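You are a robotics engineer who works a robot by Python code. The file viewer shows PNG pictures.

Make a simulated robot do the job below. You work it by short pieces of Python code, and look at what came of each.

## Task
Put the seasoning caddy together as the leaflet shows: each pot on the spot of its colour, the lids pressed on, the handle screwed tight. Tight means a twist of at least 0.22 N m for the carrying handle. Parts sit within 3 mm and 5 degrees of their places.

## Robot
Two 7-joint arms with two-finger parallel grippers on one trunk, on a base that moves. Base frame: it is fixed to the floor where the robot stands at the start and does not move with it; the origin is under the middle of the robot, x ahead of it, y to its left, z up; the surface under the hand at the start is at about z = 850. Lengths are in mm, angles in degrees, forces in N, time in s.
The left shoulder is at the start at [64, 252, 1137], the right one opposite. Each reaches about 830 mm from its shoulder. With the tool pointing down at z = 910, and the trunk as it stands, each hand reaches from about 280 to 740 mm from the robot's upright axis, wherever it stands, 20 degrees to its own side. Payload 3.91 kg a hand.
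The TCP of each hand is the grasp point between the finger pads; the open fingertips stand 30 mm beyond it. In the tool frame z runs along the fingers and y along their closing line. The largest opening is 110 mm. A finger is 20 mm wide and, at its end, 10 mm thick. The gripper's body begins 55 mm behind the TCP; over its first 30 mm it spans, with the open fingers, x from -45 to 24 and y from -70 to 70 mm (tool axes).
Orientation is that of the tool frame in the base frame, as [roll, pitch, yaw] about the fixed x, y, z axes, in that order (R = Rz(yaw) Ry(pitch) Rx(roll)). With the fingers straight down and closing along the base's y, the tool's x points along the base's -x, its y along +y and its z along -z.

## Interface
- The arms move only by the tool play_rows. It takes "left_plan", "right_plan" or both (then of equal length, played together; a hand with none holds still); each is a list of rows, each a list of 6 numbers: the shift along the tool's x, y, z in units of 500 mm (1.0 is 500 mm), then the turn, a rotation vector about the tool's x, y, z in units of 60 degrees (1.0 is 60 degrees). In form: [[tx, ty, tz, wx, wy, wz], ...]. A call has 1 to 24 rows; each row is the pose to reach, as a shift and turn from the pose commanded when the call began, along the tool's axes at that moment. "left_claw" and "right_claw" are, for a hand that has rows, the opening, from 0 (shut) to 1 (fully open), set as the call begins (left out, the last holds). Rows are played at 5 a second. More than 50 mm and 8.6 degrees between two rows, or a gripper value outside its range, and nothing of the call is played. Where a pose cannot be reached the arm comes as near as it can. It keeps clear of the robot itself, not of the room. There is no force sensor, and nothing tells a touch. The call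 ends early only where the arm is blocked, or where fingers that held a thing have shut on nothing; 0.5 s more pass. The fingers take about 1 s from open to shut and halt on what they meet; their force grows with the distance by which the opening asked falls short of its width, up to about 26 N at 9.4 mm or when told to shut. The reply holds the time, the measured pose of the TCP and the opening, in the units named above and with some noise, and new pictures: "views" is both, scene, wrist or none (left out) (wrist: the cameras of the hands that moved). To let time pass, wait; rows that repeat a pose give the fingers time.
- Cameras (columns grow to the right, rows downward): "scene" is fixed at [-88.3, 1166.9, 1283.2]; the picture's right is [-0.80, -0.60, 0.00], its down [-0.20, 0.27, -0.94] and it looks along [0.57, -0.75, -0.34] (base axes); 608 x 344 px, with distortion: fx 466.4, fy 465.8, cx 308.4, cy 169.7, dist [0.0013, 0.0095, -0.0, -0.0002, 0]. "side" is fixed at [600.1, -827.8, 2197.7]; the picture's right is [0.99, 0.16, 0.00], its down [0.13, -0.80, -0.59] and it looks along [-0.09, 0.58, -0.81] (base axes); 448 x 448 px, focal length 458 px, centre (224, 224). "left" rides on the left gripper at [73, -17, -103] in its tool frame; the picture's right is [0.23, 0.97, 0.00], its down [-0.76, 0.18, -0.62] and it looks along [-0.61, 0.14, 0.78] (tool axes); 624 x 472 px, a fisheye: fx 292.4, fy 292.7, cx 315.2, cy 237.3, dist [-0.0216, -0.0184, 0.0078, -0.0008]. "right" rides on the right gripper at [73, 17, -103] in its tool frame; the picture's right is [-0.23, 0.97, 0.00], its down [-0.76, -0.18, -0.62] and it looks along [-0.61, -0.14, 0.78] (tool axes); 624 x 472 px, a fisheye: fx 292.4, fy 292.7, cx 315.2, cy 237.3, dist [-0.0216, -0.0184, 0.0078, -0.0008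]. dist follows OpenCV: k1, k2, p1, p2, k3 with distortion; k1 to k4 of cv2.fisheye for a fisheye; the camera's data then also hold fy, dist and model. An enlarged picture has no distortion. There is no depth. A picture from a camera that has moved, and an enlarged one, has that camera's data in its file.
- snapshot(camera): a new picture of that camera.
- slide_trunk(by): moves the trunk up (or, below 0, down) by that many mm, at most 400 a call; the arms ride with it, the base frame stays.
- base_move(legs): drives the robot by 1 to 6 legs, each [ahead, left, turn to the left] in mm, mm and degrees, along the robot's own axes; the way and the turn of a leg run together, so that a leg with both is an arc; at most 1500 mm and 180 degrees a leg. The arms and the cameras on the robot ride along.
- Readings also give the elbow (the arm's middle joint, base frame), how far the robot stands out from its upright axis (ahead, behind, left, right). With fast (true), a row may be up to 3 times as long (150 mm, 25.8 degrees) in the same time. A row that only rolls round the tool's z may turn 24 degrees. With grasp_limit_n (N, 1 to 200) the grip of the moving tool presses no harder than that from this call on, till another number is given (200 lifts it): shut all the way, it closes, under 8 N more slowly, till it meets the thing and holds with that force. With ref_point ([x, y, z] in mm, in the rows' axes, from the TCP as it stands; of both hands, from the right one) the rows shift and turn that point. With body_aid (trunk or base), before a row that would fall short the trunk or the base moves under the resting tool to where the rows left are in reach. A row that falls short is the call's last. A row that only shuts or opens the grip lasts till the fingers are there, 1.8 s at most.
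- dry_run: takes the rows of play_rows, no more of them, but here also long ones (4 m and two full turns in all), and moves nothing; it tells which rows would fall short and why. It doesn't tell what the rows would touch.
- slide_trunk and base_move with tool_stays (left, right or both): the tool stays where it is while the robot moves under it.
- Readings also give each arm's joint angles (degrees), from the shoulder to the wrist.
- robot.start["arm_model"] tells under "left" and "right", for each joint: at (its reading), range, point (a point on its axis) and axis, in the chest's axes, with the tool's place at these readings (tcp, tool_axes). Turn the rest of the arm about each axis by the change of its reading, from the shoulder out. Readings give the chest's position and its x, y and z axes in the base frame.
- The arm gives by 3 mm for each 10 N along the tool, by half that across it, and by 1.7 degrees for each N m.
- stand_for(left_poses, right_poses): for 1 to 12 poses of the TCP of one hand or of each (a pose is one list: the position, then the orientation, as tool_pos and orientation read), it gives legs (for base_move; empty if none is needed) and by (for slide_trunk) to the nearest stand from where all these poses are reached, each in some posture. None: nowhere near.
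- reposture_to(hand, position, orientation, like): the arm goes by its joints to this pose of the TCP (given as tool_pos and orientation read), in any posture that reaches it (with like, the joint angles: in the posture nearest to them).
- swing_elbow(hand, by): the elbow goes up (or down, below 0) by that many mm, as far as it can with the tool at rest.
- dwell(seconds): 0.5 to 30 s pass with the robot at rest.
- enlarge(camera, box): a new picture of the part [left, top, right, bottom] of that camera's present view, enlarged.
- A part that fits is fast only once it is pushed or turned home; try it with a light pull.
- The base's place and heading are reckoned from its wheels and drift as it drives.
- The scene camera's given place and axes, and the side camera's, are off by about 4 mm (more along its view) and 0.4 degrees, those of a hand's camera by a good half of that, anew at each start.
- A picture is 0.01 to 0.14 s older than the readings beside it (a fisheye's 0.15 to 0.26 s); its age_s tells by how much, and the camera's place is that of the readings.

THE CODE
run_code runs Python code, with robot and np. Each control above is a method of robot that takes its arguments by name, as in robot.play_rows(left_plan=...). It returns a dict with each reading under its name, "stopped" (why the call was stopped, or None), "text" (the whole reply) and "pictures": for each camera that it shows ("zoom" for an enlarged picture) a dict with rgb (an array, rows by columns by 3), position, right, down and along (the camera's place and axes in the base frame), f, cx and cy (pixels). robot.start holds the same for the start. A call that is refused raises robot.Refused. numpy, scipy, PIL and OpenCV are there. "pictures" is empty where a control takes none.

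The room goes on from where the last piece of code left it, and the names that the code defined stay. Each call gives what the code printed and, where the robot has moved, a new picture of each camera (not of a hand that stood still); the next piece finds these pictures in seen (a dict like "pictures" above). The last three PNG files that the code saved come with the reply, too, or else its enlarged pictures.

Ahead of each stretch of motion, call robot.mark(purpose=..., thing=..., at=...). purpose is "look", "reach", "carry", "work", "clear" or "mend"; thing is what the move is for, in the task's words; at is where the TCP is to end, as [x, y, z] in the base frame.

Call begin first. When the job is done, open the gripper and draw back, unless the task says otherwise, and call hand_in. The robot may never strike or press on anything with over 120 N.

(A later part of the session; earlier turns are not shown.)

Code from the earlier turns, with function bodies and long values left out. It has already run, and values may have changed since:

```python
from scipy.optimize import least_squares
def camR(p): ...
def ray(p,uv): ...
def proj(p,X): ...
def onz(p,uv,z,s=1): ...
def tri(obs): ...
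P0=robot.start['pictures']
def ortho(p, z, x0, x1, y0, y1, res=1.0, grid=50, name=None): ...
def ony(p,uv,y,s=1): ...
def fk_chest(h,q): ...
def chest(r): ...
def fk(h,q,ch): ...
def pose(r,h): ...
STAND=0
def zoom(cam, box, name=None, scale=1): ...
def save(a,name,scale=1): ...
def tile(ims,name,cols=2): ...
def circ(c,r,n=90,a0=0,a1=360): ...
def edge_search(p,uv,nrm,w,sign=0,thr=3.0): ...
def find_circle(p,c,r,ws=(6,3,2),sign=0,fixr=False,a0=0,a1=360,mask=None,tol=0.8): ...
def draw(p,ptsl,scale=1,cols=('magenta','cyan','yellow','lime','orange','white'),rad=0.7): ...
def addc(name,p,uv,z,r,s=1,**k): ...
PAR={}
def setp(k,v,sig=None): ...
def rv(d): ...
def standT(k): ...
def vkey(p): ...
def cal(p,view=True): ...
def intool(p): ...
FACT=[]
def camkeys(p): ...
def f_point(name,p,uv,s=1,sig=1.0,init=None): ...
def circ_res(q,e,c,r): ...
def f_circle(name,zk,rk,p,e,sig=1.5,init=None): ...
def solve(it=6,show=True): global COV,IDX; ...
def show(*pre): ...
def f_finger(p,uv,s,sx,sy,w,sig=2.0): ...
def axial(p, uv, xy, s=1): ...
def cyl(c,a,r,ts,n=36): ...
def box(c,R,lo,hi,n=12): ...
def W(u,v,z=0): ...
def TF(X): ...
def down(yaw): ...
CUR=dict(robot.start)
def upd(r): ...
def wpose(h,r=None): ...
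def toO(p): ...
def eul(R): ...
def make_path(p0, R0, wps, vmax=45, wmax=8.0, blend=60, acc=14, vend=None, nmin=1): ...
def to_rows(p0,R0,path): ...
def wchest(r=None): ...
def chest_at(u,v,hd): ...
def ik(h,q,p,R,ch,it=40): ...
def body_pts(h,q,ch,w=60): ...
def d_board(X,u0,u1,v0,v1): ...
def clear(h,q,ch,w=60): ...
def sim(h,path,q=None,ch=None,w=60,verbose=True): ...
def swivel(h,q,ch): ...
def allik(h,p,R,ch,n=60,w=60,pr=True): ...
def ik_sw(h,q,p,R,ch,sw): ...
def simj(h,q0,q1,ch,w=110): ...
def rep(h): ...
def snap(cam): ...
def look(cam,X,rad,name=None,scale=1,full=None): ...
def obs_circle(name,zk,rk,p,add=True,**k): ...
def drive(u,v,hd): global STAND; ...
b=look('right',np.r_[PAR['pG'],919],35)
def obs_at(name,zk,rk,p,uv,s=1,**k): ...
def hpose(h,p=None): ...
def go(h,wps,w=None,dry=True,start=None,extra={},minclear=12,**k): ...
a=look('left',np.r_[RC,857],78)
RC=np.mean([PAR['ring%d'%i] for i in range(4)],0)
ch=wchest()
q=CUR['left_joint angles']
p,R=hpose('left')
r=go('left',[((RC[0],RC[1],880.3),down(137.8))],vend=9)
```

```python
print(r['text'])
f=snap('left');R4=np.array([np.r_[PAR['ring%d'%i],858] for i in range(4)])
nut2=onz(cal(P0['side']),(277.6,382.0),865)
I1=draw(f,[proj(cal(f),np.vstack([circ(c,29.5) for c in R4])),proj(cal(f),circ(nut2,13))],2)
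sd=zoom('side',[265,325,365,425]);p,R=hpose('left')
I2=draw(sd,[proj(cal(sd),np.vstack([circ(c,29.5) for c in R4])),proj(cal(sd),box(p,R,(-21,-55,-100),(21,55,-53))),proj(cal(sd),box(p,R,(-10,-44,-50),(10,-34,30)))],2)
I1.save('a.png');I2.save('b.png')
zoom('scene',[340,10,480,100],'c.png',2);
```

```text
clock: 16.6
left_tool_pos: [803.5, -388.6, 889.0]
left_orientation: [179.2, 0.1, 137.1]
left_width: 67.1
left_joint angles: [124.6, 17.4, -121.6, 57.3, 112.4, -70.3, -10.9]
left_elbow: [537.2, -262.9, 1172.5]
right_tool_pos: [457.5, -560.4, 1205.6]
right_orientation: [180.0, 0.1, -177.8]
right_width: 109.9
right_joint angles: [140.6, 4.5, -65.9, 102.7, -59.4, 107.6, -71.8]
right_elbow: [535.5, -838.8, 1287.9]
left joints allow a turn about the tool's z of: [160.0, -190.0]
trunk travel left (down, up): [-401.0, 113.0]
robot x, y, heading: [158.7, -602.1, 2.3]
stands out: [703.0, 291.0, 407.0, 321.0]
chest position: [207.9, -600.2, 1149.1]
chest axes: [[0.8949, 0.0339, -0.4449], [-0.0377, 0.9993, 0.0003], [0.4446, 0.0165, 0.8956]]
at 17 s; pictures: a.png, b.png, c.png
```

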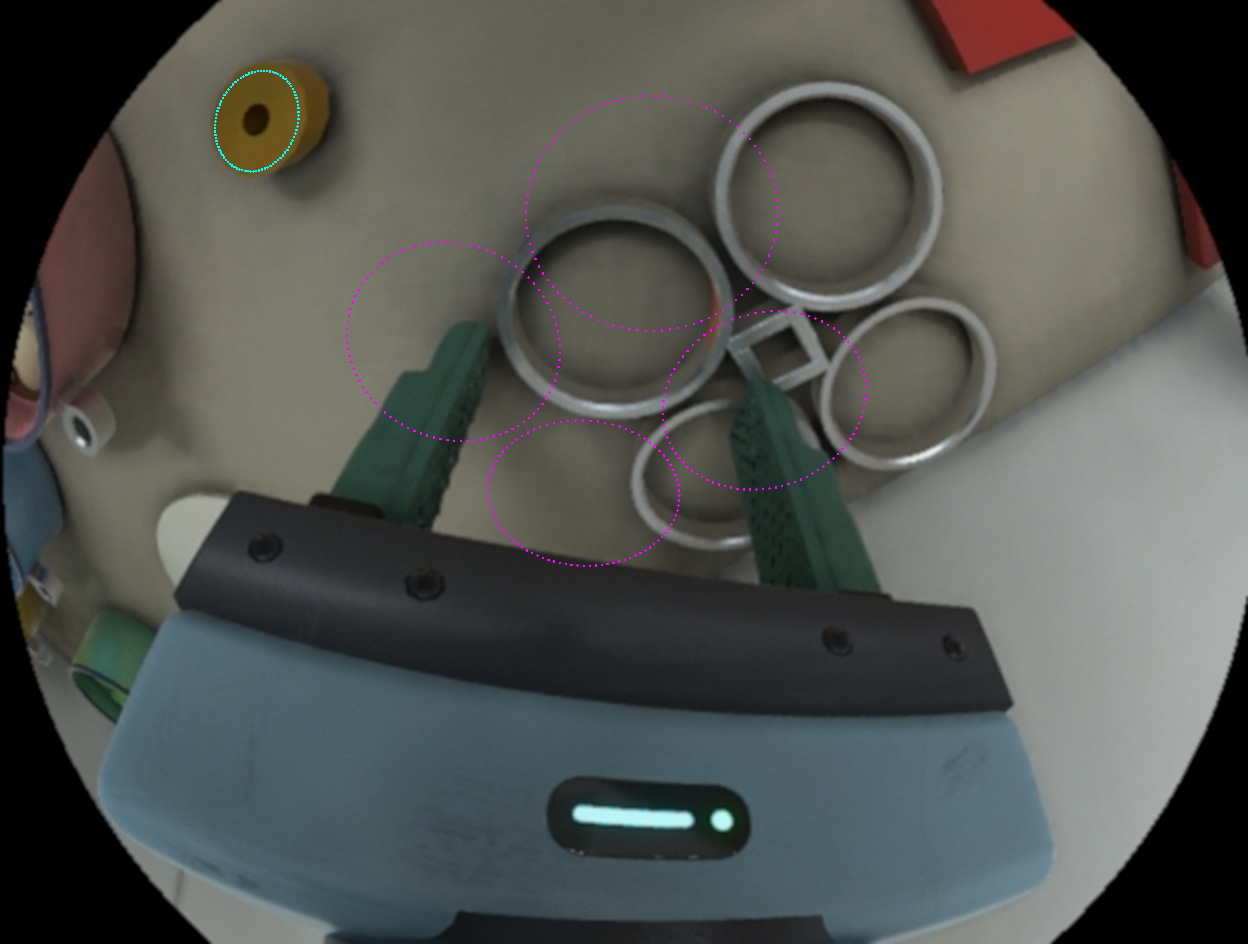

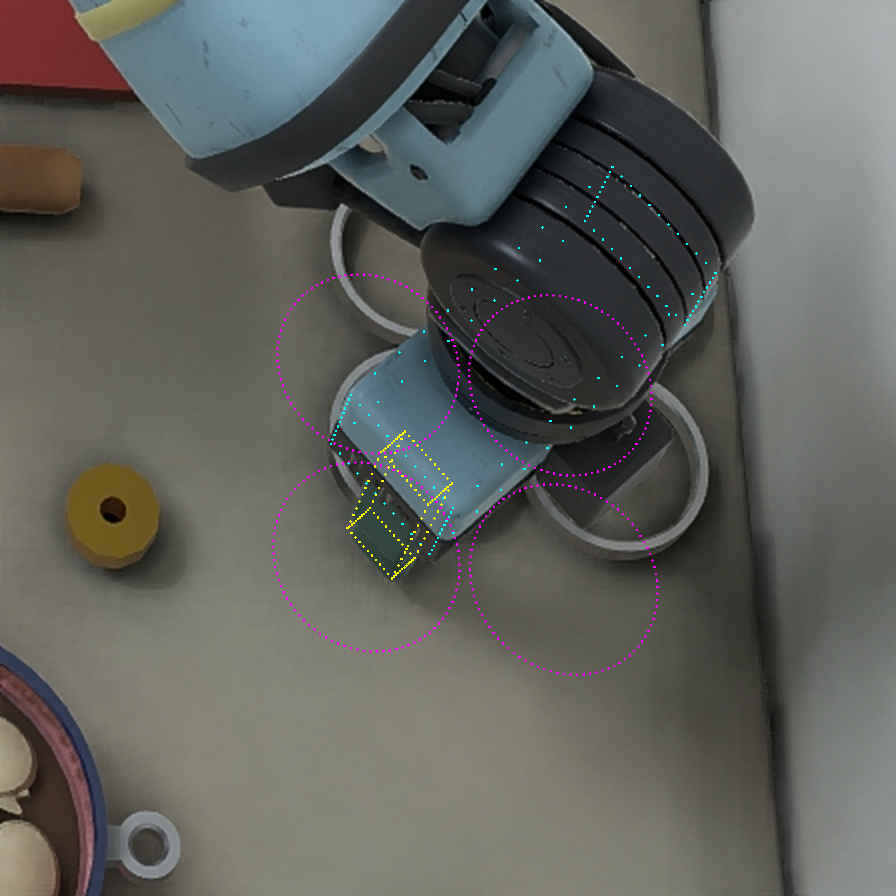

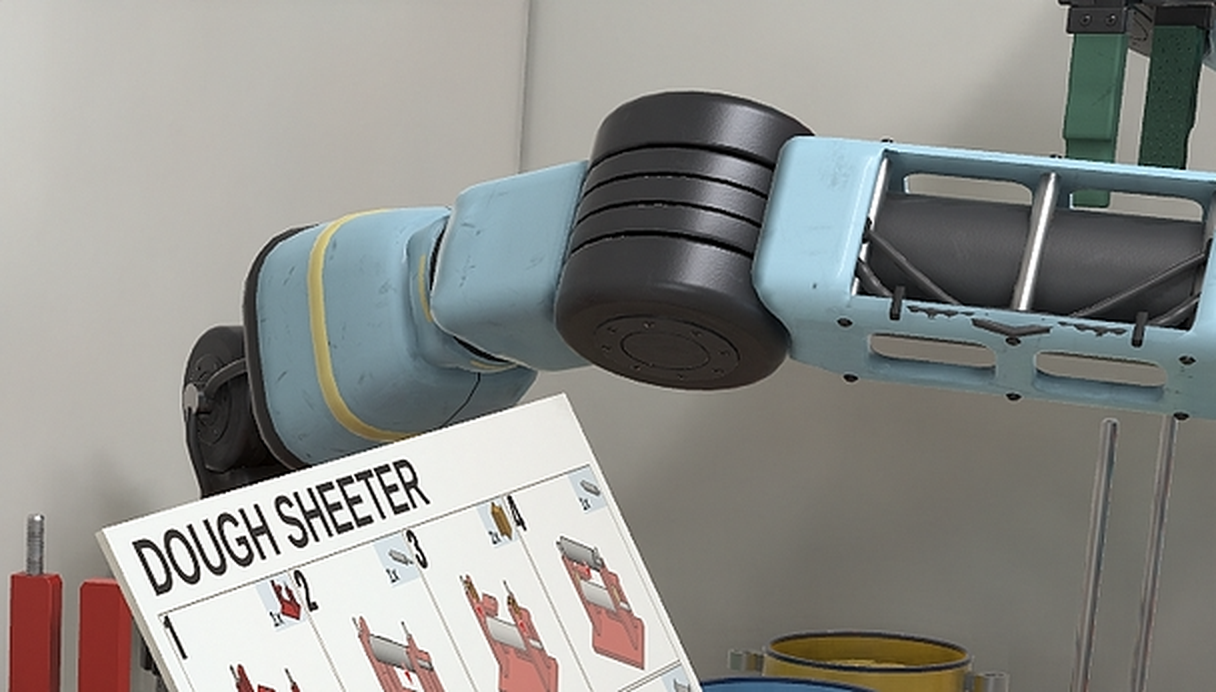

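```python
CMD={'left':(np.array([RC[0],RC[1],880.3]),down(137.8))}
f=snap('left');g0=onz(cal(f),[(826,203),(905,385),(616,312),(727,476)],858.1,2)
a=look('left',g0.mean(0),78);cs=[];es=[]
for c in g0:
    c,rr,e=find_circle(cal(a),c,29.55,sign=-1,ws=(8,3,2));print(c,rr,len(e));cs.append(c);es.append(e)
def frame_fit(cs):
    cs=np.array(cs)[:,:2];m=cs.mean(0);an=np.degrees(np.arctan2(*(cs-m).T[::-1]));return m,an,np.linalg.norm(cs-m,axis=1)
RC2,an,rad=frame_fit(cs);print(RC2,an,rad,TF(np.r_[RC2,0]))
draw(a,es).save('a.png')
print('wall line',TF(onz(cal(f),[(1220,283),(1010,415),(860,497)],848,2)))
p,R=hpose('left');sim('left',make_path(p,R,[((RC2[0],RC2[1],880),down(an[0]))]),w=68)
```

```text
[ 779.93 -306.53  858.1 ] 29.817909704312537 114
[ 842.73 -302.79  858.1 ] 29.834554622774185 110
[ 782.68 -368.4   858.1 ] 30.463205663849784 59
[ 845.86 -365.4   858.1 ] 29.643215182439608 74
[ 812.8  -335.78] [ 138.34   47.78 -132.72  -41.86] [44.   44.54 44.4  44.39] [ 774.71 -416.2     0.  ]
wall line [[ 851.62 -220.24  848.  ]
 [ 847.8  -352.57  848.  ]
 [ 846.93 -416.6   848.  ]]
sim left n 4 err 0.1 clear 15 ('elbow', 'dough', 3) q [ 122.   18. -121.   49.  114.  -72.  -19.] elbow [ 502. -298. 1154.]
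at 17 s; pictures: a.png
```

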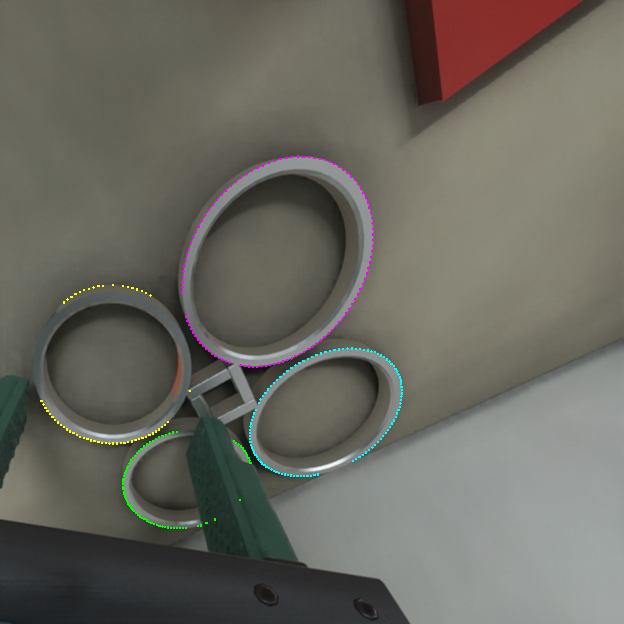

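```python
robot.mark(purpose='mend',thing='ring frame of the caddy',at=[float(x) for x in toO([812,-335,882])])
p0,R0=CMD['left']
r=go('left',[(p0+[0,0,26],None),((812.3,-335.2,903),down(138))],start=(p0,R0),blend=12,acc=8)
r=upd(robot.swing_elbow(hand='left',by=25));rep('left')
def fit_frame(h,c,yaw,z,zs=False,ws=(8,3,2)):
    a=look(h,np.r_[c[:2],z],80);cs=[];es=[]
    for k in (0,-90,90,180):
        g=np.r_[c[0]+44.1*np.cos(np.radians(yaw+k)),c[1]+44.1*np.sin(np.radians(yaw+k)),z]
        cc,rr,e=find_circle(cal(a,False),g,29.55,sign=-1,ws=ws,fixr=True,tol=1.2);es.append(e)
    q=cal(a,False)
    def f(x): return np.concatenate([circ_res(q,e,[x[0]+44.13*np.cos(np.radians(x[3]+k)),x[1]+44.13*np.sin(np.radians(x[3]+k)),x[2]],29.55) for e,k in zip(es,(0,-90,90,180)) if len(e)>1])
    s=least_squares(f,[c[0],c[1],z,yaw],loss='cauchy',f_scale=0.5);print('frame',s.x,[len(e) for e in es],'rms',np.median(np.abs(s.fun)))
    x=s.x;draw(a,[proj(q,circ([x[0]+44.13*np.cos(np.radians(x[3]+k)),x[1]+44.13*np.sin(np.radians(x[3]+k)),x[2]],29.55,50)) for k in (0,-90,90,180)],2).save('a.png');return s.x,a
x,a=fit_frame('left',[812.3,-335.2],138,859)
```

```text
rows 6 predicted clear 19 ('body', 'wall', 5) q [ 124.   19. -121.   51.  114.  -74.  -19.] err 0.0
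left t 18.2 world [ 814.11 -334.96  903.26] [179.98  -0.19 137.71] w 67.5 q [124.8, 18.9, -121.3, 50.4, 115.0, -73.8, -19.2] swivel 61 clear 18 body wall stopped None
  by camera [ 813.62 -333.99  904.  ] [-180.     -0.03  137.85] miss [1.32 1.21 1.  ]
left t 19.0 world [ 814.02 -335.46  903.16] [179.98  -0.19 137.61] w 67.5 q [129.3, 15.6, -134.6, 50.6, 127.7, -68.8, -22.3] swivel 48 clear 19 body wall stopped None
frame [ 812.14 -335.93  859.17  138.35] [119, 105, 98, 117] rms 0.109824770703773
at 19 s; pictures: scene, left, side, a.png
```

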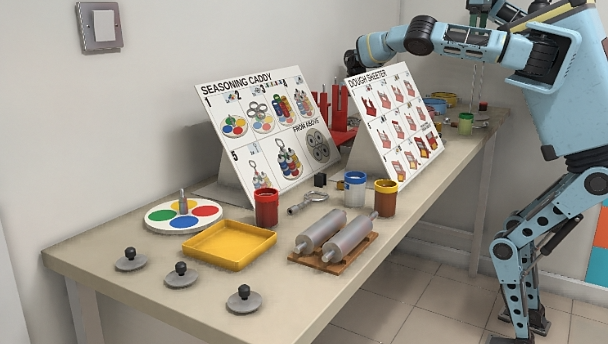

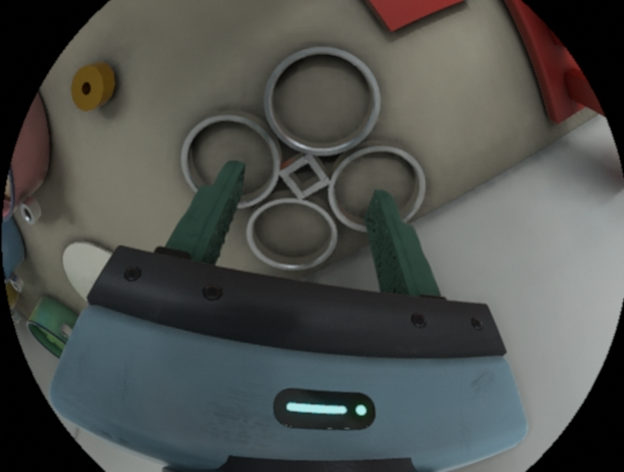

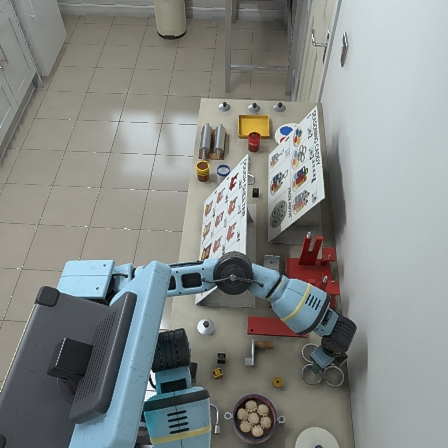

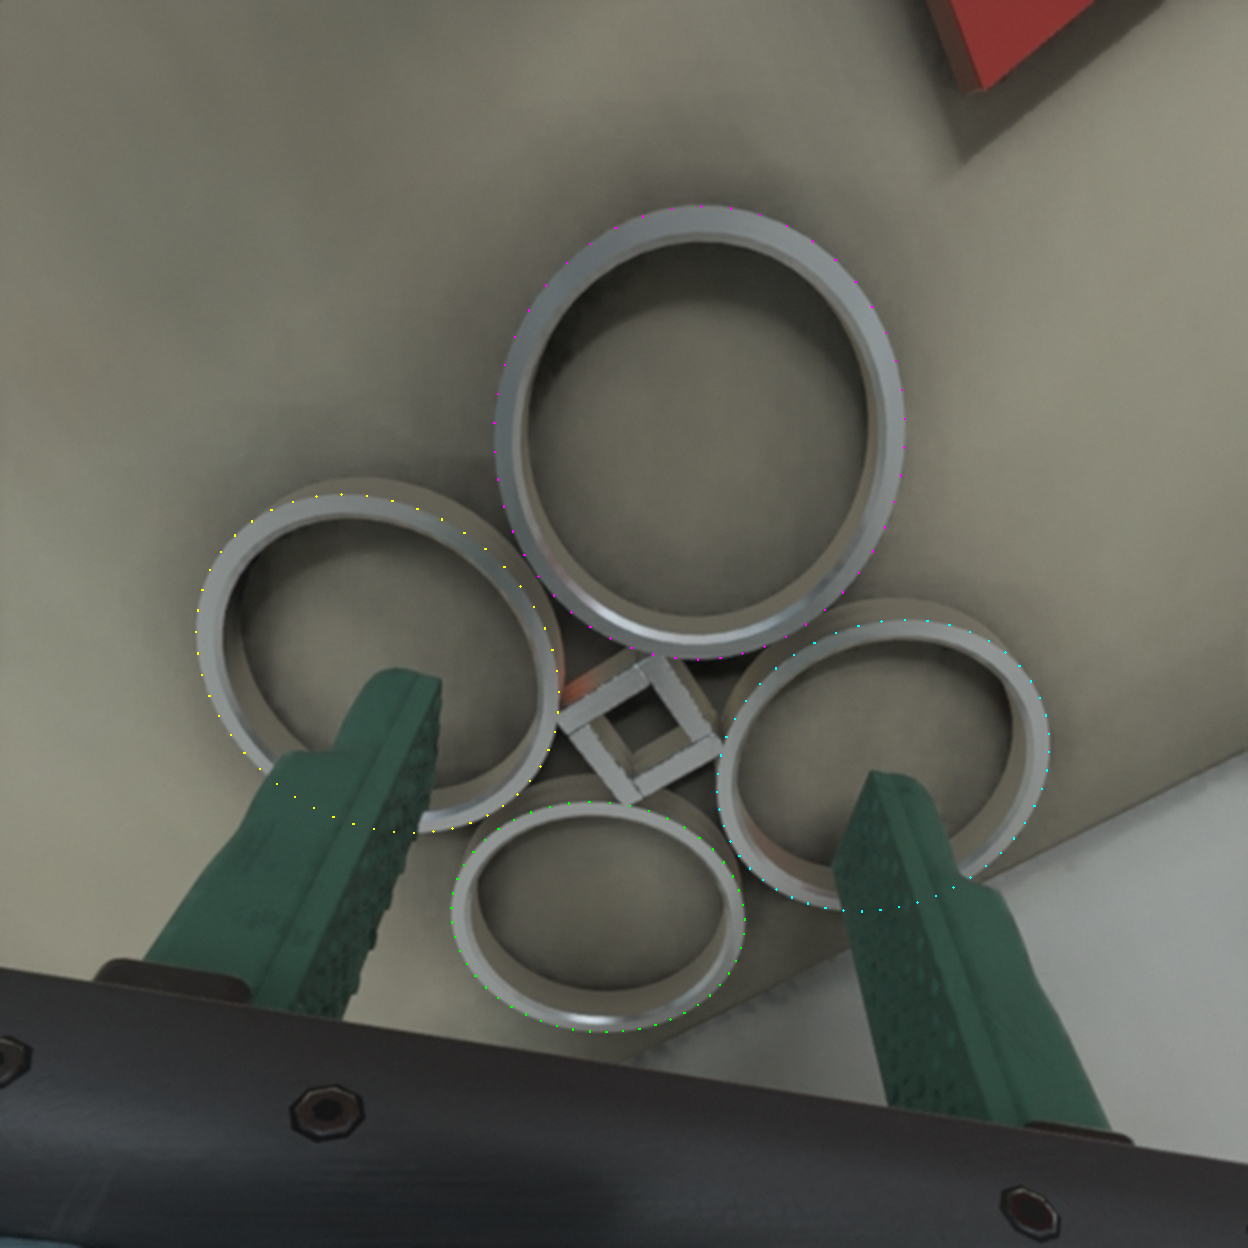

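```python
def mark(pu,th,at): robot.mark(purpose=pu,thing=th,at=[round(float(v),1) for v in toO(at)])
def grip(h,w=0,lim=None,n=1):
    k={} if lim is None else dict(grasp_limit_n=lim)
    r=upd(robot.play_rows(**{h+'_plan':[[0]*6]*n,h+'_claw':float(w/110)},**k));rep(h);return r
mark('reach','ring frame of the caddy',[x[0],x[1],881])
r=go('left',[((x[0],x[1],880.9),down(x[3]))],acc=8)
r=grip('left',0)
p,R=hpose('left');x2,a=fit_frame('left',x,x[3],859.2);print('in tool',R.T@(x2[:3]-p),x2[3]-eul(R)[2])
```

```text
rows 4 predicted clear 18 ('body', 'wall', 0) q [ 127.   15. -135.   50.  127.  -67.  -22.] err 0.0
left t 20.2 world [ 812.44 -336.78  880.06] [179.98  -0.19 138.31] w 67.5 q [125.1, 17.0, -128.6, 50.3, 120.9, -69.1, -19.9] swivel 54 clear 21 body wall stopped None
  by camera [ 812.46 -335.66  880.67] [179.93  -0.15 138.3 ] miss [ 0.32  0.27 -0.23]
left t 21.2 world [ 812.44 -336.78  879.96] [179.98  -0.19 138.31] w 38.8 q [125.1, 17.0, -128.6, 50.2, 120.9, -69.1, -19.9] swivel 54 clear 20 body wall stopped None
frame [ 813.24 -336.03  858.25  138.04] [85, 92, 84, 54] rms 0.14528824928476403
in tool [-0.85  0.16 22.33] -0.23689224603594994
at 21 s; pictures: scene, left, side, a.png
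```

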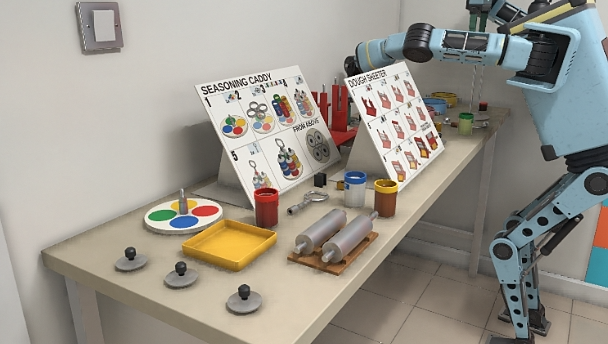

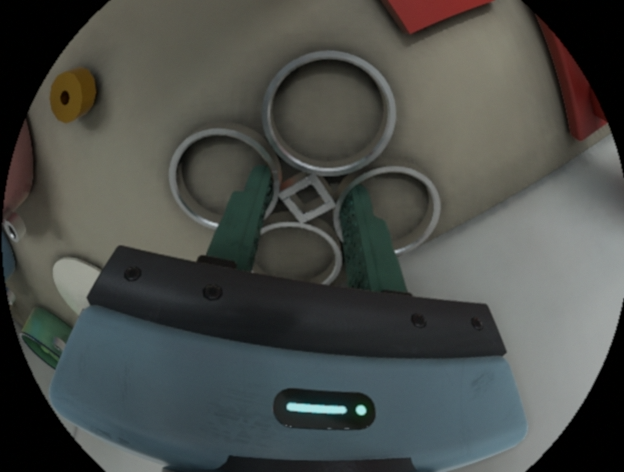

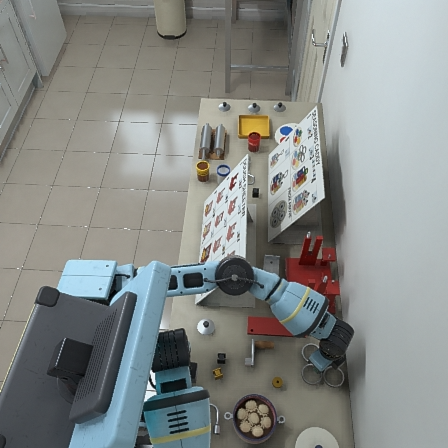

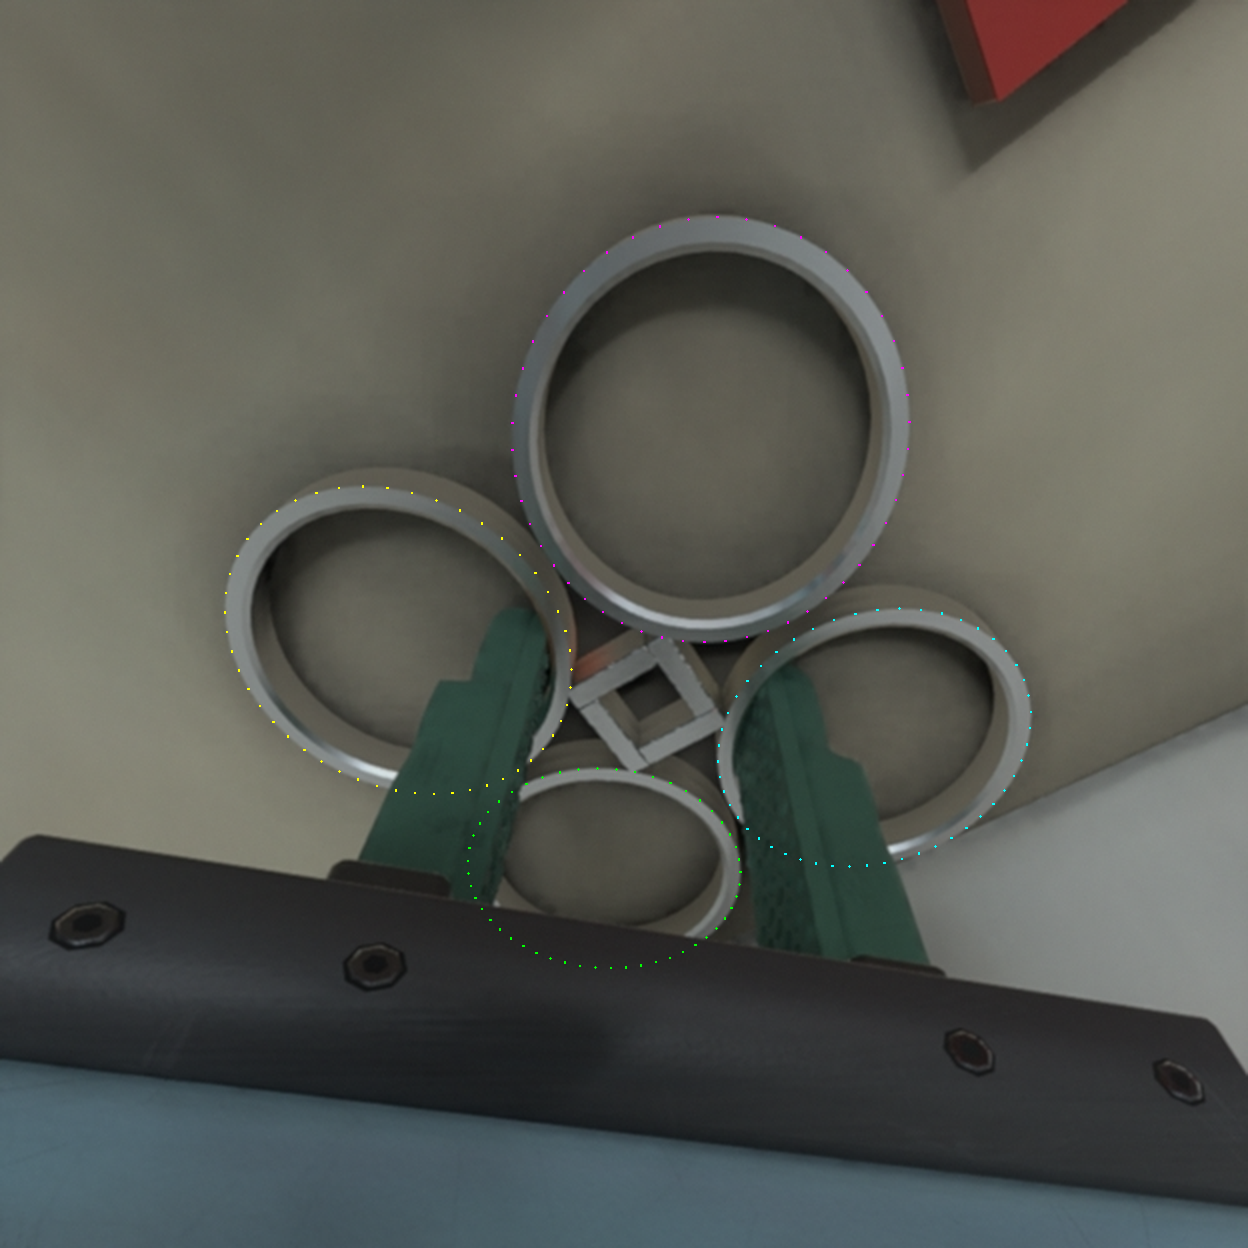

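```python
mark('carry','ring frame of the caddy',[661,601,919])
p,R=hpose('left')
r=go('left',[(p+[-8,-8,150],None),(W(635,-400,1175),down(138))],blend=110)
p,R=hpose('left');x2,a=fit_frame('left',p+R@[-0.85,0.16,22.3],eul(R)[2],p[2]-22.3);print('in tool',R.T@(x2[:3]-p),x2[3]-eul(R)[2])
def chk(h,name,p,yaw,ch,q0,sws=(55,85),w=60):
    out=[]
    for sw in sws:
        q,e=ik_sw(h,q0,np.array(p,float),down(yaw) if np.ndim(yaw)==0 else yaw,ch,sw);c=clear(h,q,ch,w);out.append('%s e%.0f sw%.0f c%.0f %s'%(q.round().astype(int),e,swivel(h,q,ch),c[0],c[1]))
    print(h[0],name,' | '.join(out))
qL=[135,25,-120,75,115,-75,0];qR=[130,30,-100,85,-80,80,-80]
for st in [(100,240,0)]:
    ch=chest_at(*st);print(st)
    for n,z,yw in [('pY',925,141),('pB',925,141),('pR',925,186),('sY',937,141),('sR',937,186),('sB',937,141),('sG',937,231),('k1',892,160),('k2',892,160),('k3',892,160)]: chk('left',n,np.r_[PAR[n][:2],z],yw,ch,qL)
    for n,z,yw in [('pG',925,150),('k4',892,150)]: chk('right',n,np.r_[PAR[n][:2],z],yw,ch,qR)
for st in [(150,480,0),(150,520,0),(160,480,8),(160,560,0)]:
    ch=chest_at(*st);print(st)
    for n,z,yw in [('sY',975,141),('sG',975,141),('k1',892,160),('k3',892,160),('stud',1040,160)]: chk('left',n,np.r_[PAR[n][:2],z],yw,ch,qL)
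    for n,z,yw in [('sG',937,231),('sB',975,186),('k4',892,100),('stud',1040,160)]: chk('right',n,np.r_[PAR[n][:2],z],yw,ch,qR)
```

```text
rows 11 predicted clear 20 ('body', 'wall', 0) q [ 164.   34. -124.   84.  128.  -91.   -5.] err 0.1
left t 23.8 world [ 672.81 -335.12 1176.11] [179.98  -0.19 138.31] w 38.8 q [156.3, 36.7, -111.1, 84.6, 120.4, -97.5, -0.5] swivel 72 clear 158 body wall stopped None
  by camera [ 672.07 -335.27 1173.92] [179.92  -0.31 138.32] miss [-0.1  -1.49 -1.08]
frame [ 672.74 -335.63 1151.6   138.01] [54, 60, 64, 51] rms 0.17490132562583902
in tool [-0.87  0.15 22.32] -0.3109422181518937
(100, 240, 0)
l pY [ 146   11 -117  139   95  -55   75] e0 sw55 c96 body | [119  19 -97 139  87 -84  75] e0 sw85 c96 body
l pB [ 144   12 -120  125  102  -57   57] e0 sw55 c55 body | [119  20 -97 125  89 -84  59] e0 sw85 c55 body
l pR [ 150   38 -137  116  105  -58   62] e0 sw55 c65 fing | [120  50 -98 116  89 -84  66] e0 sw85 c65 fing
l sY [ 133   24 -129   59  120  -72  -19] e0 sw55 c22 body | [118  29 -96  59  94 -86 -15] e0 sw85 c22 body
l sR [ 141   32 -132   82  116  -66   37] e0 sw55 c21 body | [120  40 -96  82  93 -86  42] e0 sw85 c21 body
l sB [ 142   38 -136   80  117  -66  -16] e0 sw55 c88 body | [120  46 -97  80  93 -86 -11] e0 sw85 c88 body
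l sG [ 133   29 -130   58  121  -72   64] e0 sw55 c46 body | [118  34 -96  58  94 -87  68] e0 sw85 c46 body
l k1 [ 28 114 -29 128  94 -54   4] e0 sw55 c308 body | [ 120   99 -104  128   83  -82    3] e0 sw85 c308 body
l k2 [ 153   71 -144  103   96  -69    0] e0 sw69 c245 body | [112  78 -94 103  87 -82   0] e0 sw85 c245 body
l k3 [ 140   51 -141   74  115  -64  -15] e0 sw55 c139 body | [113  59 -94  74  90 -82 -11] e0 sw85 c139 body
r pG [  53  112  -58   86  -66   64 -169] e0 sw55 c175 body | [ 112  106  -91   86  -88   85 -164] e0 sw85 c175 body
r k4 [  39  112  -42  112  -78   56 -136] e0 sw55 c16 body | [ 120  103 -103  112  -94   82 -134] e0 sw85 c16 body
(150, 480, 0)
l sY [ 135    1 -121   60  122  -75    5] e0 sw55 c22 body | [121   5 -94  60  96 -90  10] e0 sw85 c22 body
l sG [ 138   10 -123   69  121  -73    3] e0 sw55 c46 body | [122  15 -94  69  96 -89   8] e0 sw85 c46 body
l k1 [ 151   41 -144  141   93  -53   59] e41 sw54 c281 body | [ 131   53 -121  141   88  -73   59] e41 sw74 c281 body
l k3 [ 142   36 -135  102  106  -58   27] e0 sw55 c139 body | [115  46 -98 102  87 -82  30] e0 sw85 c139 body
l stud [ 144    9 -119   73  124  -77   27] e0 sw55 c58 body | [128  13 -91  73 100 -94  34] e0 sw85 c58 body
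r sG [ 117  -12  -93   43  -89   87 -169] e12 sw88 c34 fore | [ 116  -12  -92   43  -90   87 -169] e12 sw88 c34 fore
r sB [ 136   -9 -117   62  -58   75 -118] e0 sw55 c84 body | [ 121   -6  -93   62  -84   90 -113] e0 sw85 c68 elbow
r k4 [  36  101  -44   58  -61   68 -137] e0 sw55 c5 cam | [ 138   97 -118   58  -88   83 -133] e0 sw85 c5 cam
r stud [ 140   -7 -115   55  -55   82 -100] e0 sw55 c58 body | [127  -4 -90  55 -81  95 -95] e0 sw85 c58 body
(150, 520, 0)
l sY [ 133   -6 -120   52  123  -77    5] e0 sw55 c22 body | [121  -2 -93  52  96 -90   9] e0 sw85 c22 body
l sG [ 136    4 -121   64  122  -74    4] e0 sw55 c46 body | [122   9 -94  64  96 -89  10] e0 sw85 c46 body
l k1 [ 149   30 -139  141   93  -51   70] e34 sw51 c281 body | [ 125   44 -113  141   86  -76   70] e34 sw77 c281 body
l k3 [ 140   31 -133  101  107  -58   32] e0 sw55 c139 body | [115  40 -98 101  87 -82  35] e0 sw85 c139 body
l stud [ 143    3 -117   67  125  -79   28] e0 sw55 c58 body | [127   7 -91  67  99 -95  35] e0 sw85 c58 body
r sG [ 117   -5  -93   50  -89   87 -169] e6 sw88 c29 fore | [ 116   -5  -92   50  -90   88 -169] e6 sw89 c28 fore
r sB [ 138   -3 -118   70  -59   72 -117] e0 sw55 c84 body | [ 122    2  -93   70  -84   89 -112] e0 sw85 c67 elbow
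r k4 [ 146   86 -144   36  -68   77 -147] e0 sw65 c5 cam | [  61   86  -40   36  -87   84 -146] e0 sw85 c5 cam
r stud [ 142    0 -117   63  -55   80 -100] e0 sw55 c58 body | [127   3 -90  63 -81  95 -94] e0 sw85 c58 body
(160, 480, 8)
l sY [ 132  -11 -119   47  123  -79   -2] e0 sw55 c22 body | [121  -8 -93  47  96 -90   3] e0 sw85 c22 body
l sG [ 135   -2 -120   58  122  -76   -2] e0 sw55 c46 body | [121   2 -93  58  96 -90   3] e0 sw85 c46 body
l k1 [ 149   32 -139  141   90  -51   61] e22 sw52 c293 body | [ 122   47 -110  141   84  -78   60] e22 sw80 c293 body
l k3 [ 138   25 -130   95  109  -59   24] e0 sw55 c139 body | [115  34 -97  95  88 -82  27] e0 sw85 c139 body
l stud [ 142   -2 -116   63  125  -80   22] e0 sw55 c58 body | [127   1 -90  63  99 -95  28] e0 sw85 c58 body
r sG [ 131   -2 -122   58  -59   72 -166] e0 sw55 c31 fore | [ 118    2  -95   58  -86   87 -162] e0 sw85 c14 fore
r sB [ 139    3 -119   77  -60   71 -109] e0 sw55 c79 fore | [ 122    8  -93   77  -84   89 -103] e0 sw85 c53 fore
r k4 [  80  108  -89   59  -62   68 -141] e0 sw55 c5 cam | [ 124  110 -104   59  -89   83 -137] e0 sw85 c5 cam
r stud [ 144    6 -118   72  -56   78  -91] e0 sw55 c58 body | [128  10 -91  72 -80  95 -84] e0 sw85 c58 body
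(160, 560, 0)
l sY [ 132  -12 -119   46  123  -79    6] e0 sw55 c22 body | [121  -8 -93  46  96 -90  10] e0 sw85 c22 body
l sG [ 135    0 -120   61  122  -75    7] e0 sw55 c46 body | [121   4 -93  61  96 -90  12] e0 sw85 c46 body
l k1 [ 146   21 -132  141   92  -51   81] e29 sw52 c281 fore | [ 121   34 -109  141   85  -78   80] e29 sw80 c279 fore
l k3 [ 139   26 -130  101  106  -58   38] e0 sw55 c139 body | [115  35 -98 102  87 -82  41] e0 sw85 c139 body
l stud [ 142   -2 -116   63  125  -80   31] e0 sw55 c58 body | [127   1 -90  63  99 -95  37] e0 sw85 c58 body
r sG [ 124    2 -106   60  -76   80 -169] e0 sw73 c29 fore | [ 118    3  -95   60  -86   86 -168] e0 sw85 c22 fore
r sB [ 140    4 -119   80  -61   70 -116] e0 sw55 c84 body | [ 122    9  -93   80  -84   89 -110] e0 sw85 c64 fore
r k4 [ 104   77 -101   11  -67   80 -161] e14 sw55 c7 cam | [  92   76  -60   11  -97   83 -161] e14 sw85 c7 cam
r stud [ 144    7 -118   73  -56   77  -99] e0 sw55 c58 body | [128  11 -91  73 -80  94 -92] e0 sw85 c58 body
at 24 s; pictures: scene, left, side, a.png
```

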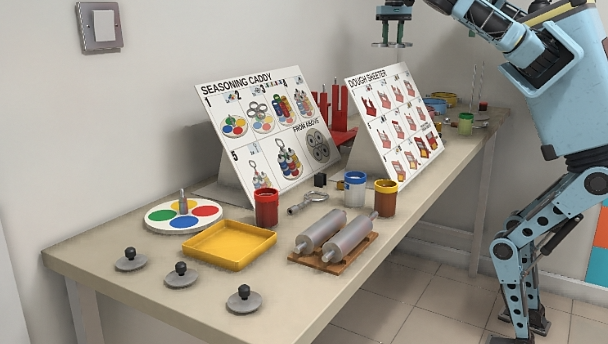

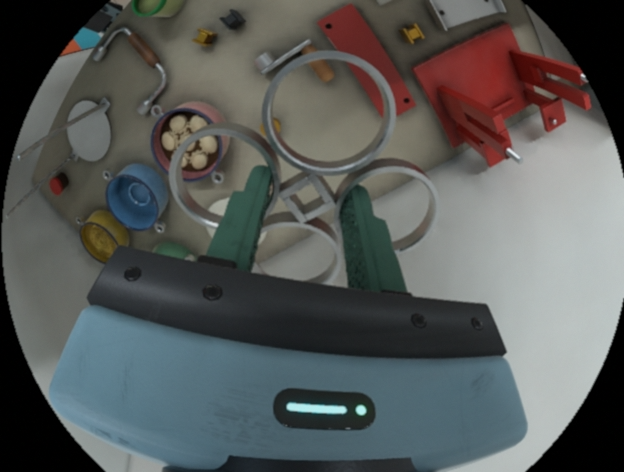

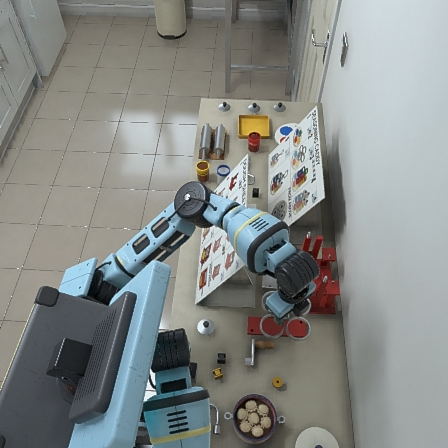

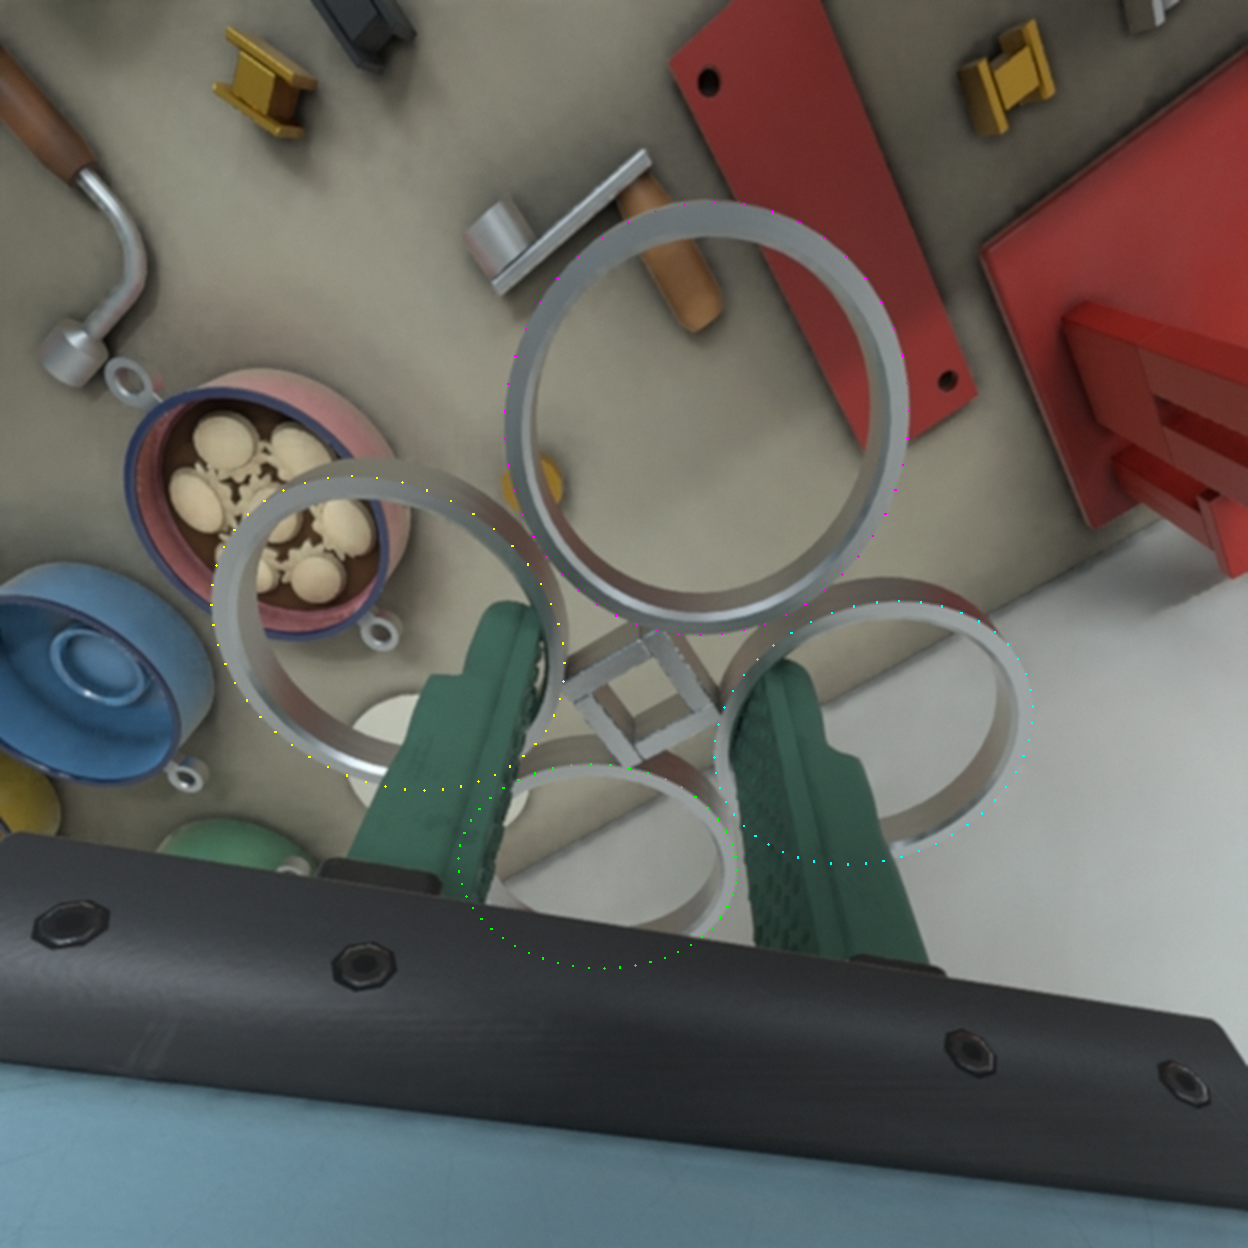

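```python
RING_T=np.array([-0.85,0.15,22.3]);RING_YAW=-0.27
r=drive(100,255,0);rep('left')
a=look('left',[661,601,870],85);b=look('right',np.r_[PAR['pB'],919],45);c=look('right',np.r_[PAR['pR'],919],45);d=look('right',np.r_[PAR['pY'],919],45)
def ov(p,names,zk,rk): return draw(p,[proj(cal(p),circ(np.r_[PAR[n],PAR[zk]],PAR[rk][0],50)) for n in names])
SP=('sB','sR','sG','sY')
tile([ov(a,SP,'z_base','r_spot'),ov(b,['pB'],'z_pot','r_in'),ov(c,['pR'],'z_pot','r_in'),ov(d,['pY'],'z_pot','r_in')],'a.png')
```

```text
leg [-16.44 864.02] 2.9948757119618623
clock: 31.6
left_tool_pos: [596.1, 540.6, 1174.9]
left_orientation: [180.0, -0.1, 139.7]
left_width: 38.8
left_joint angles: [156.3, 36.7, -111.1, 84.6, 120.4, -97.4, -0.5]
left_elbow: [350.1, 713.9, 1313.8]
right_tool_pos: [384.5, 317.6, 1206.9]
right_orientation: [179.8, 0.1, -175.8]
right_width: 109.9
right_joint angles: [140.9, 4.5, -65.8, 102.5, -59.3, 107.8, -71.8]
right_elbow: [468.7, 42.7, 1287.2]
trunk travel left (down, up): [-402.0, 113.0]
robot x, y, heading: [93.8, 266.3, 4.2]
stands out: [581.0, 290.0, 507.0, 320.0]
chest position: [135.1, 269.4, 1147.7]
chest axes: [[0.8916, 0.0645, -0.4481], [-0.0724, 0.9974, -0.0004], [0.4469, 0.0328, 0.894]]
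left t 31.6 world [ 581.86  550.12 1174.9 ] [180.    -0.1  140.21] w 38.8 q [156.3, 36.7, -111.1, 84.6, 120.4, -97.4, -0.5] swivel 72 clear 130 fing leaf stopped None
at 32 s; pictures: scene, right, left, side, a.png
```

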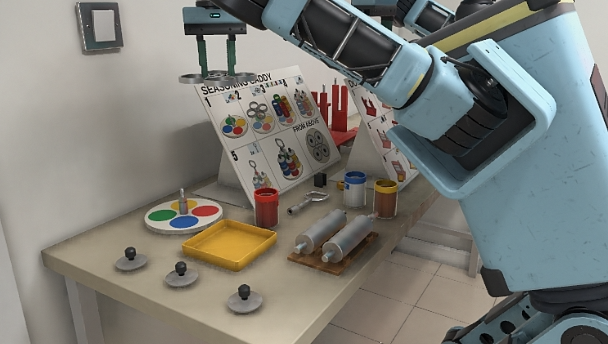

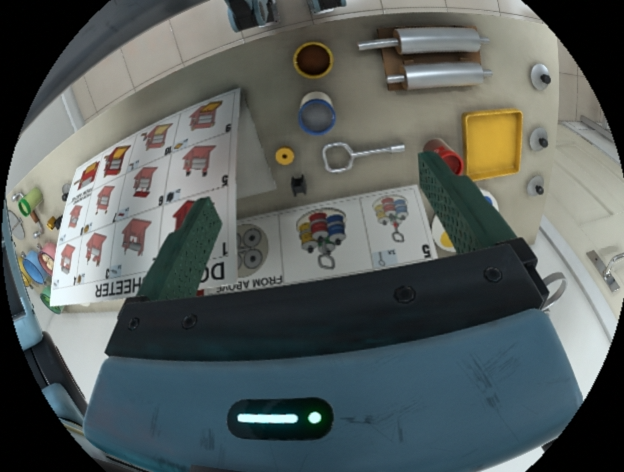

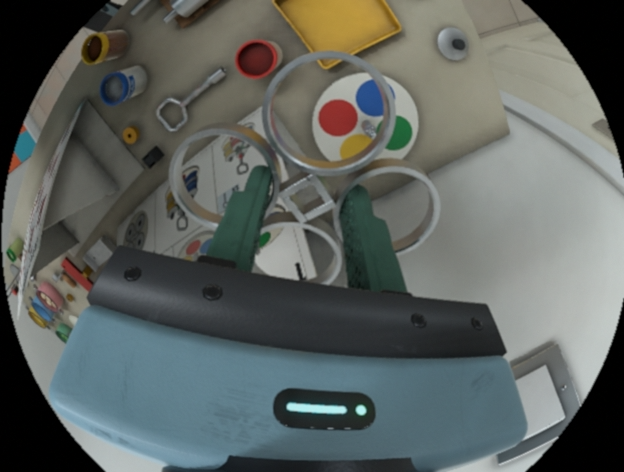

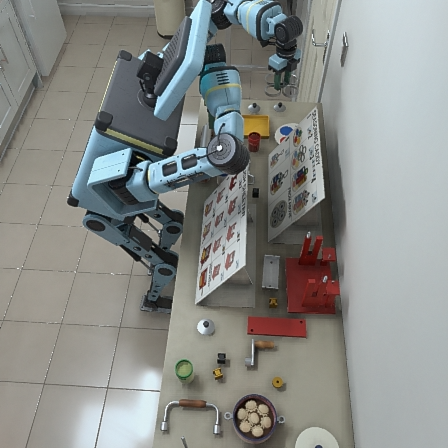

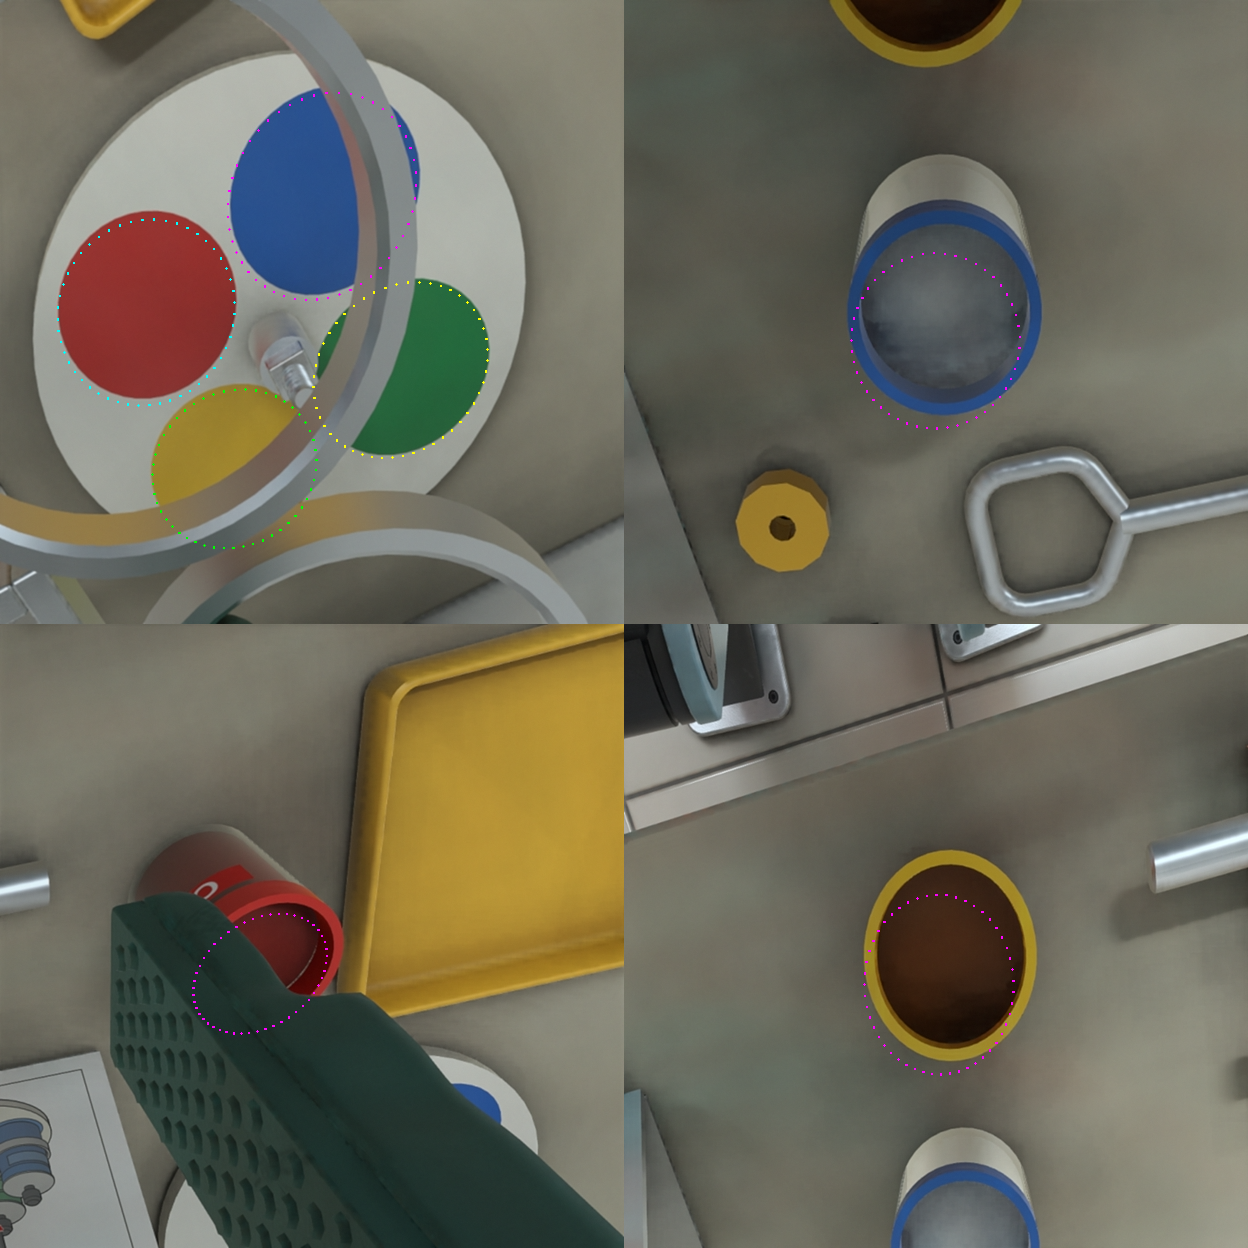

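```python
obs_at('sR','z_base','r_spot',a,(147,307),ws=(4,2,2));obs_at('pB','z_pot','r_in',b,(944-624,316),ws=(4,2,2));obs_at('pY','z_pot','r_in',d,(950-624,961-624),ws=(4,2,2),sign=1)
solve();
for n in ('sB','sG','sY'): obs_circle(n,'z_base','r_spot',a,ws=(2,2),fixr=True)
solve();show('stand','cam','z_','sB','sR','sG','sY','stud')
CC,an,rad=frame_fit([PAR[n] for n in SP]);print(CC,an,rad)
print('robot at',TF(standT(STAND)[0]@np.r_[CUR['robot x, y, heading'][:2],0]+standT(STAND)[1]))
YAWC=np.mean(an%90)+90;print(YAWC)
Rt=down(YAWC-RING_YAW);tgt=np.r_[CC,0]-Rt@RING_T;tgt[2]=917+32.3+8
r=go('left',[(tgt+[0,0,110],Rt),(tgt,None)],blend=90,vend=9)
```

```text
sR left [630.72 568.38 860.36] r 28.86 120
pB right [403.6  323.65 919.13] r 21.93 112
pY right [323.47 330.67 919.13] r 21.86 106
big residuals [('k2:left', 1.4), ('k4:side', 1.7)]
sB left d [0.03 0.01] r 28.82 85
sG left d [0.23 0.1 ] r 28.82 83
sY left d [ 0.09 -0.  ] r 28.82 52
big residuals [('k2:left', 1.4), ('k4:side', 1.7)]
cam_scene [ 4.72  4.25 -1.03  0.22  0.12  0.08] +- [1.6  1.29 1.53 0.06 0.09 0.04]
cam_side [ 0.09  3.45  6.38 -0.18 -0.13 -0.12] +- [2.37 2.19 2.1  0.06 0.08 0.07]
cam_left [ 3.25 -0.24  0.22  0.06  0.18  0.24] +- [0.25 0.32 0.8  0.07 0.07 0.06]
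cam_right [ 0.44  0.41  4.68  0.05  0.12 -0.03] +- [0.24 0.35 0.78 0.09 0.07 0.07]
z_base [860.05] +- [0.91]
z_pot [918.86] +- [0.86]
sB [626.56 629.39] +- [0.84 0.71]
sR [633.19 567.31] +- [0.82 0.64]
sG [688.54 636.04] +- [0.93 0.75]
sY [695.17 573.96] +- [0.91 0.69]
stud [661.01 601.46 916.72] +- [0.96 0.71 0.95]
stand_1 [-4.04  5.35  0.13  0.   -0.02  0.5 ] +- [1.08 1.33 0.47 0.05 0.05 0.08]
z_ring [858.04] +- [1.21]
stand_2 [-5.03 -2.6  -0.04 -0.02  0.02  1.26] +- [0.66 0.86 0.41 0.05 0.04 0.09]
[660.87 601.67] [ 141.07 -128.84   51.16  -38.94] [44.1  44.12 44.13 44.1 ]
robot at [114.62 253.09  -0.04]
141.1122708678758
rows 10 predicted clear 54 ('body', 'leaf', 9) q [ 134.   36. -118.   76.  108.  -77.  -10.] err 0.0
left t 34.1 world [659.55 601.93 958.47] [-179.97   -0.1   140.96] w 38.5 q [132.9, 36.4, -116.8, 75.5, 107.2, -77.7, -10.4] swivel 69 clear 54 body leaf stopped None
  by camera [660.98 600.58 958.15] [-179.98   -0.11  141.07] miss [ 0.88 -1.51  0.85]
at 34 s; pictures: scene, left, side
```

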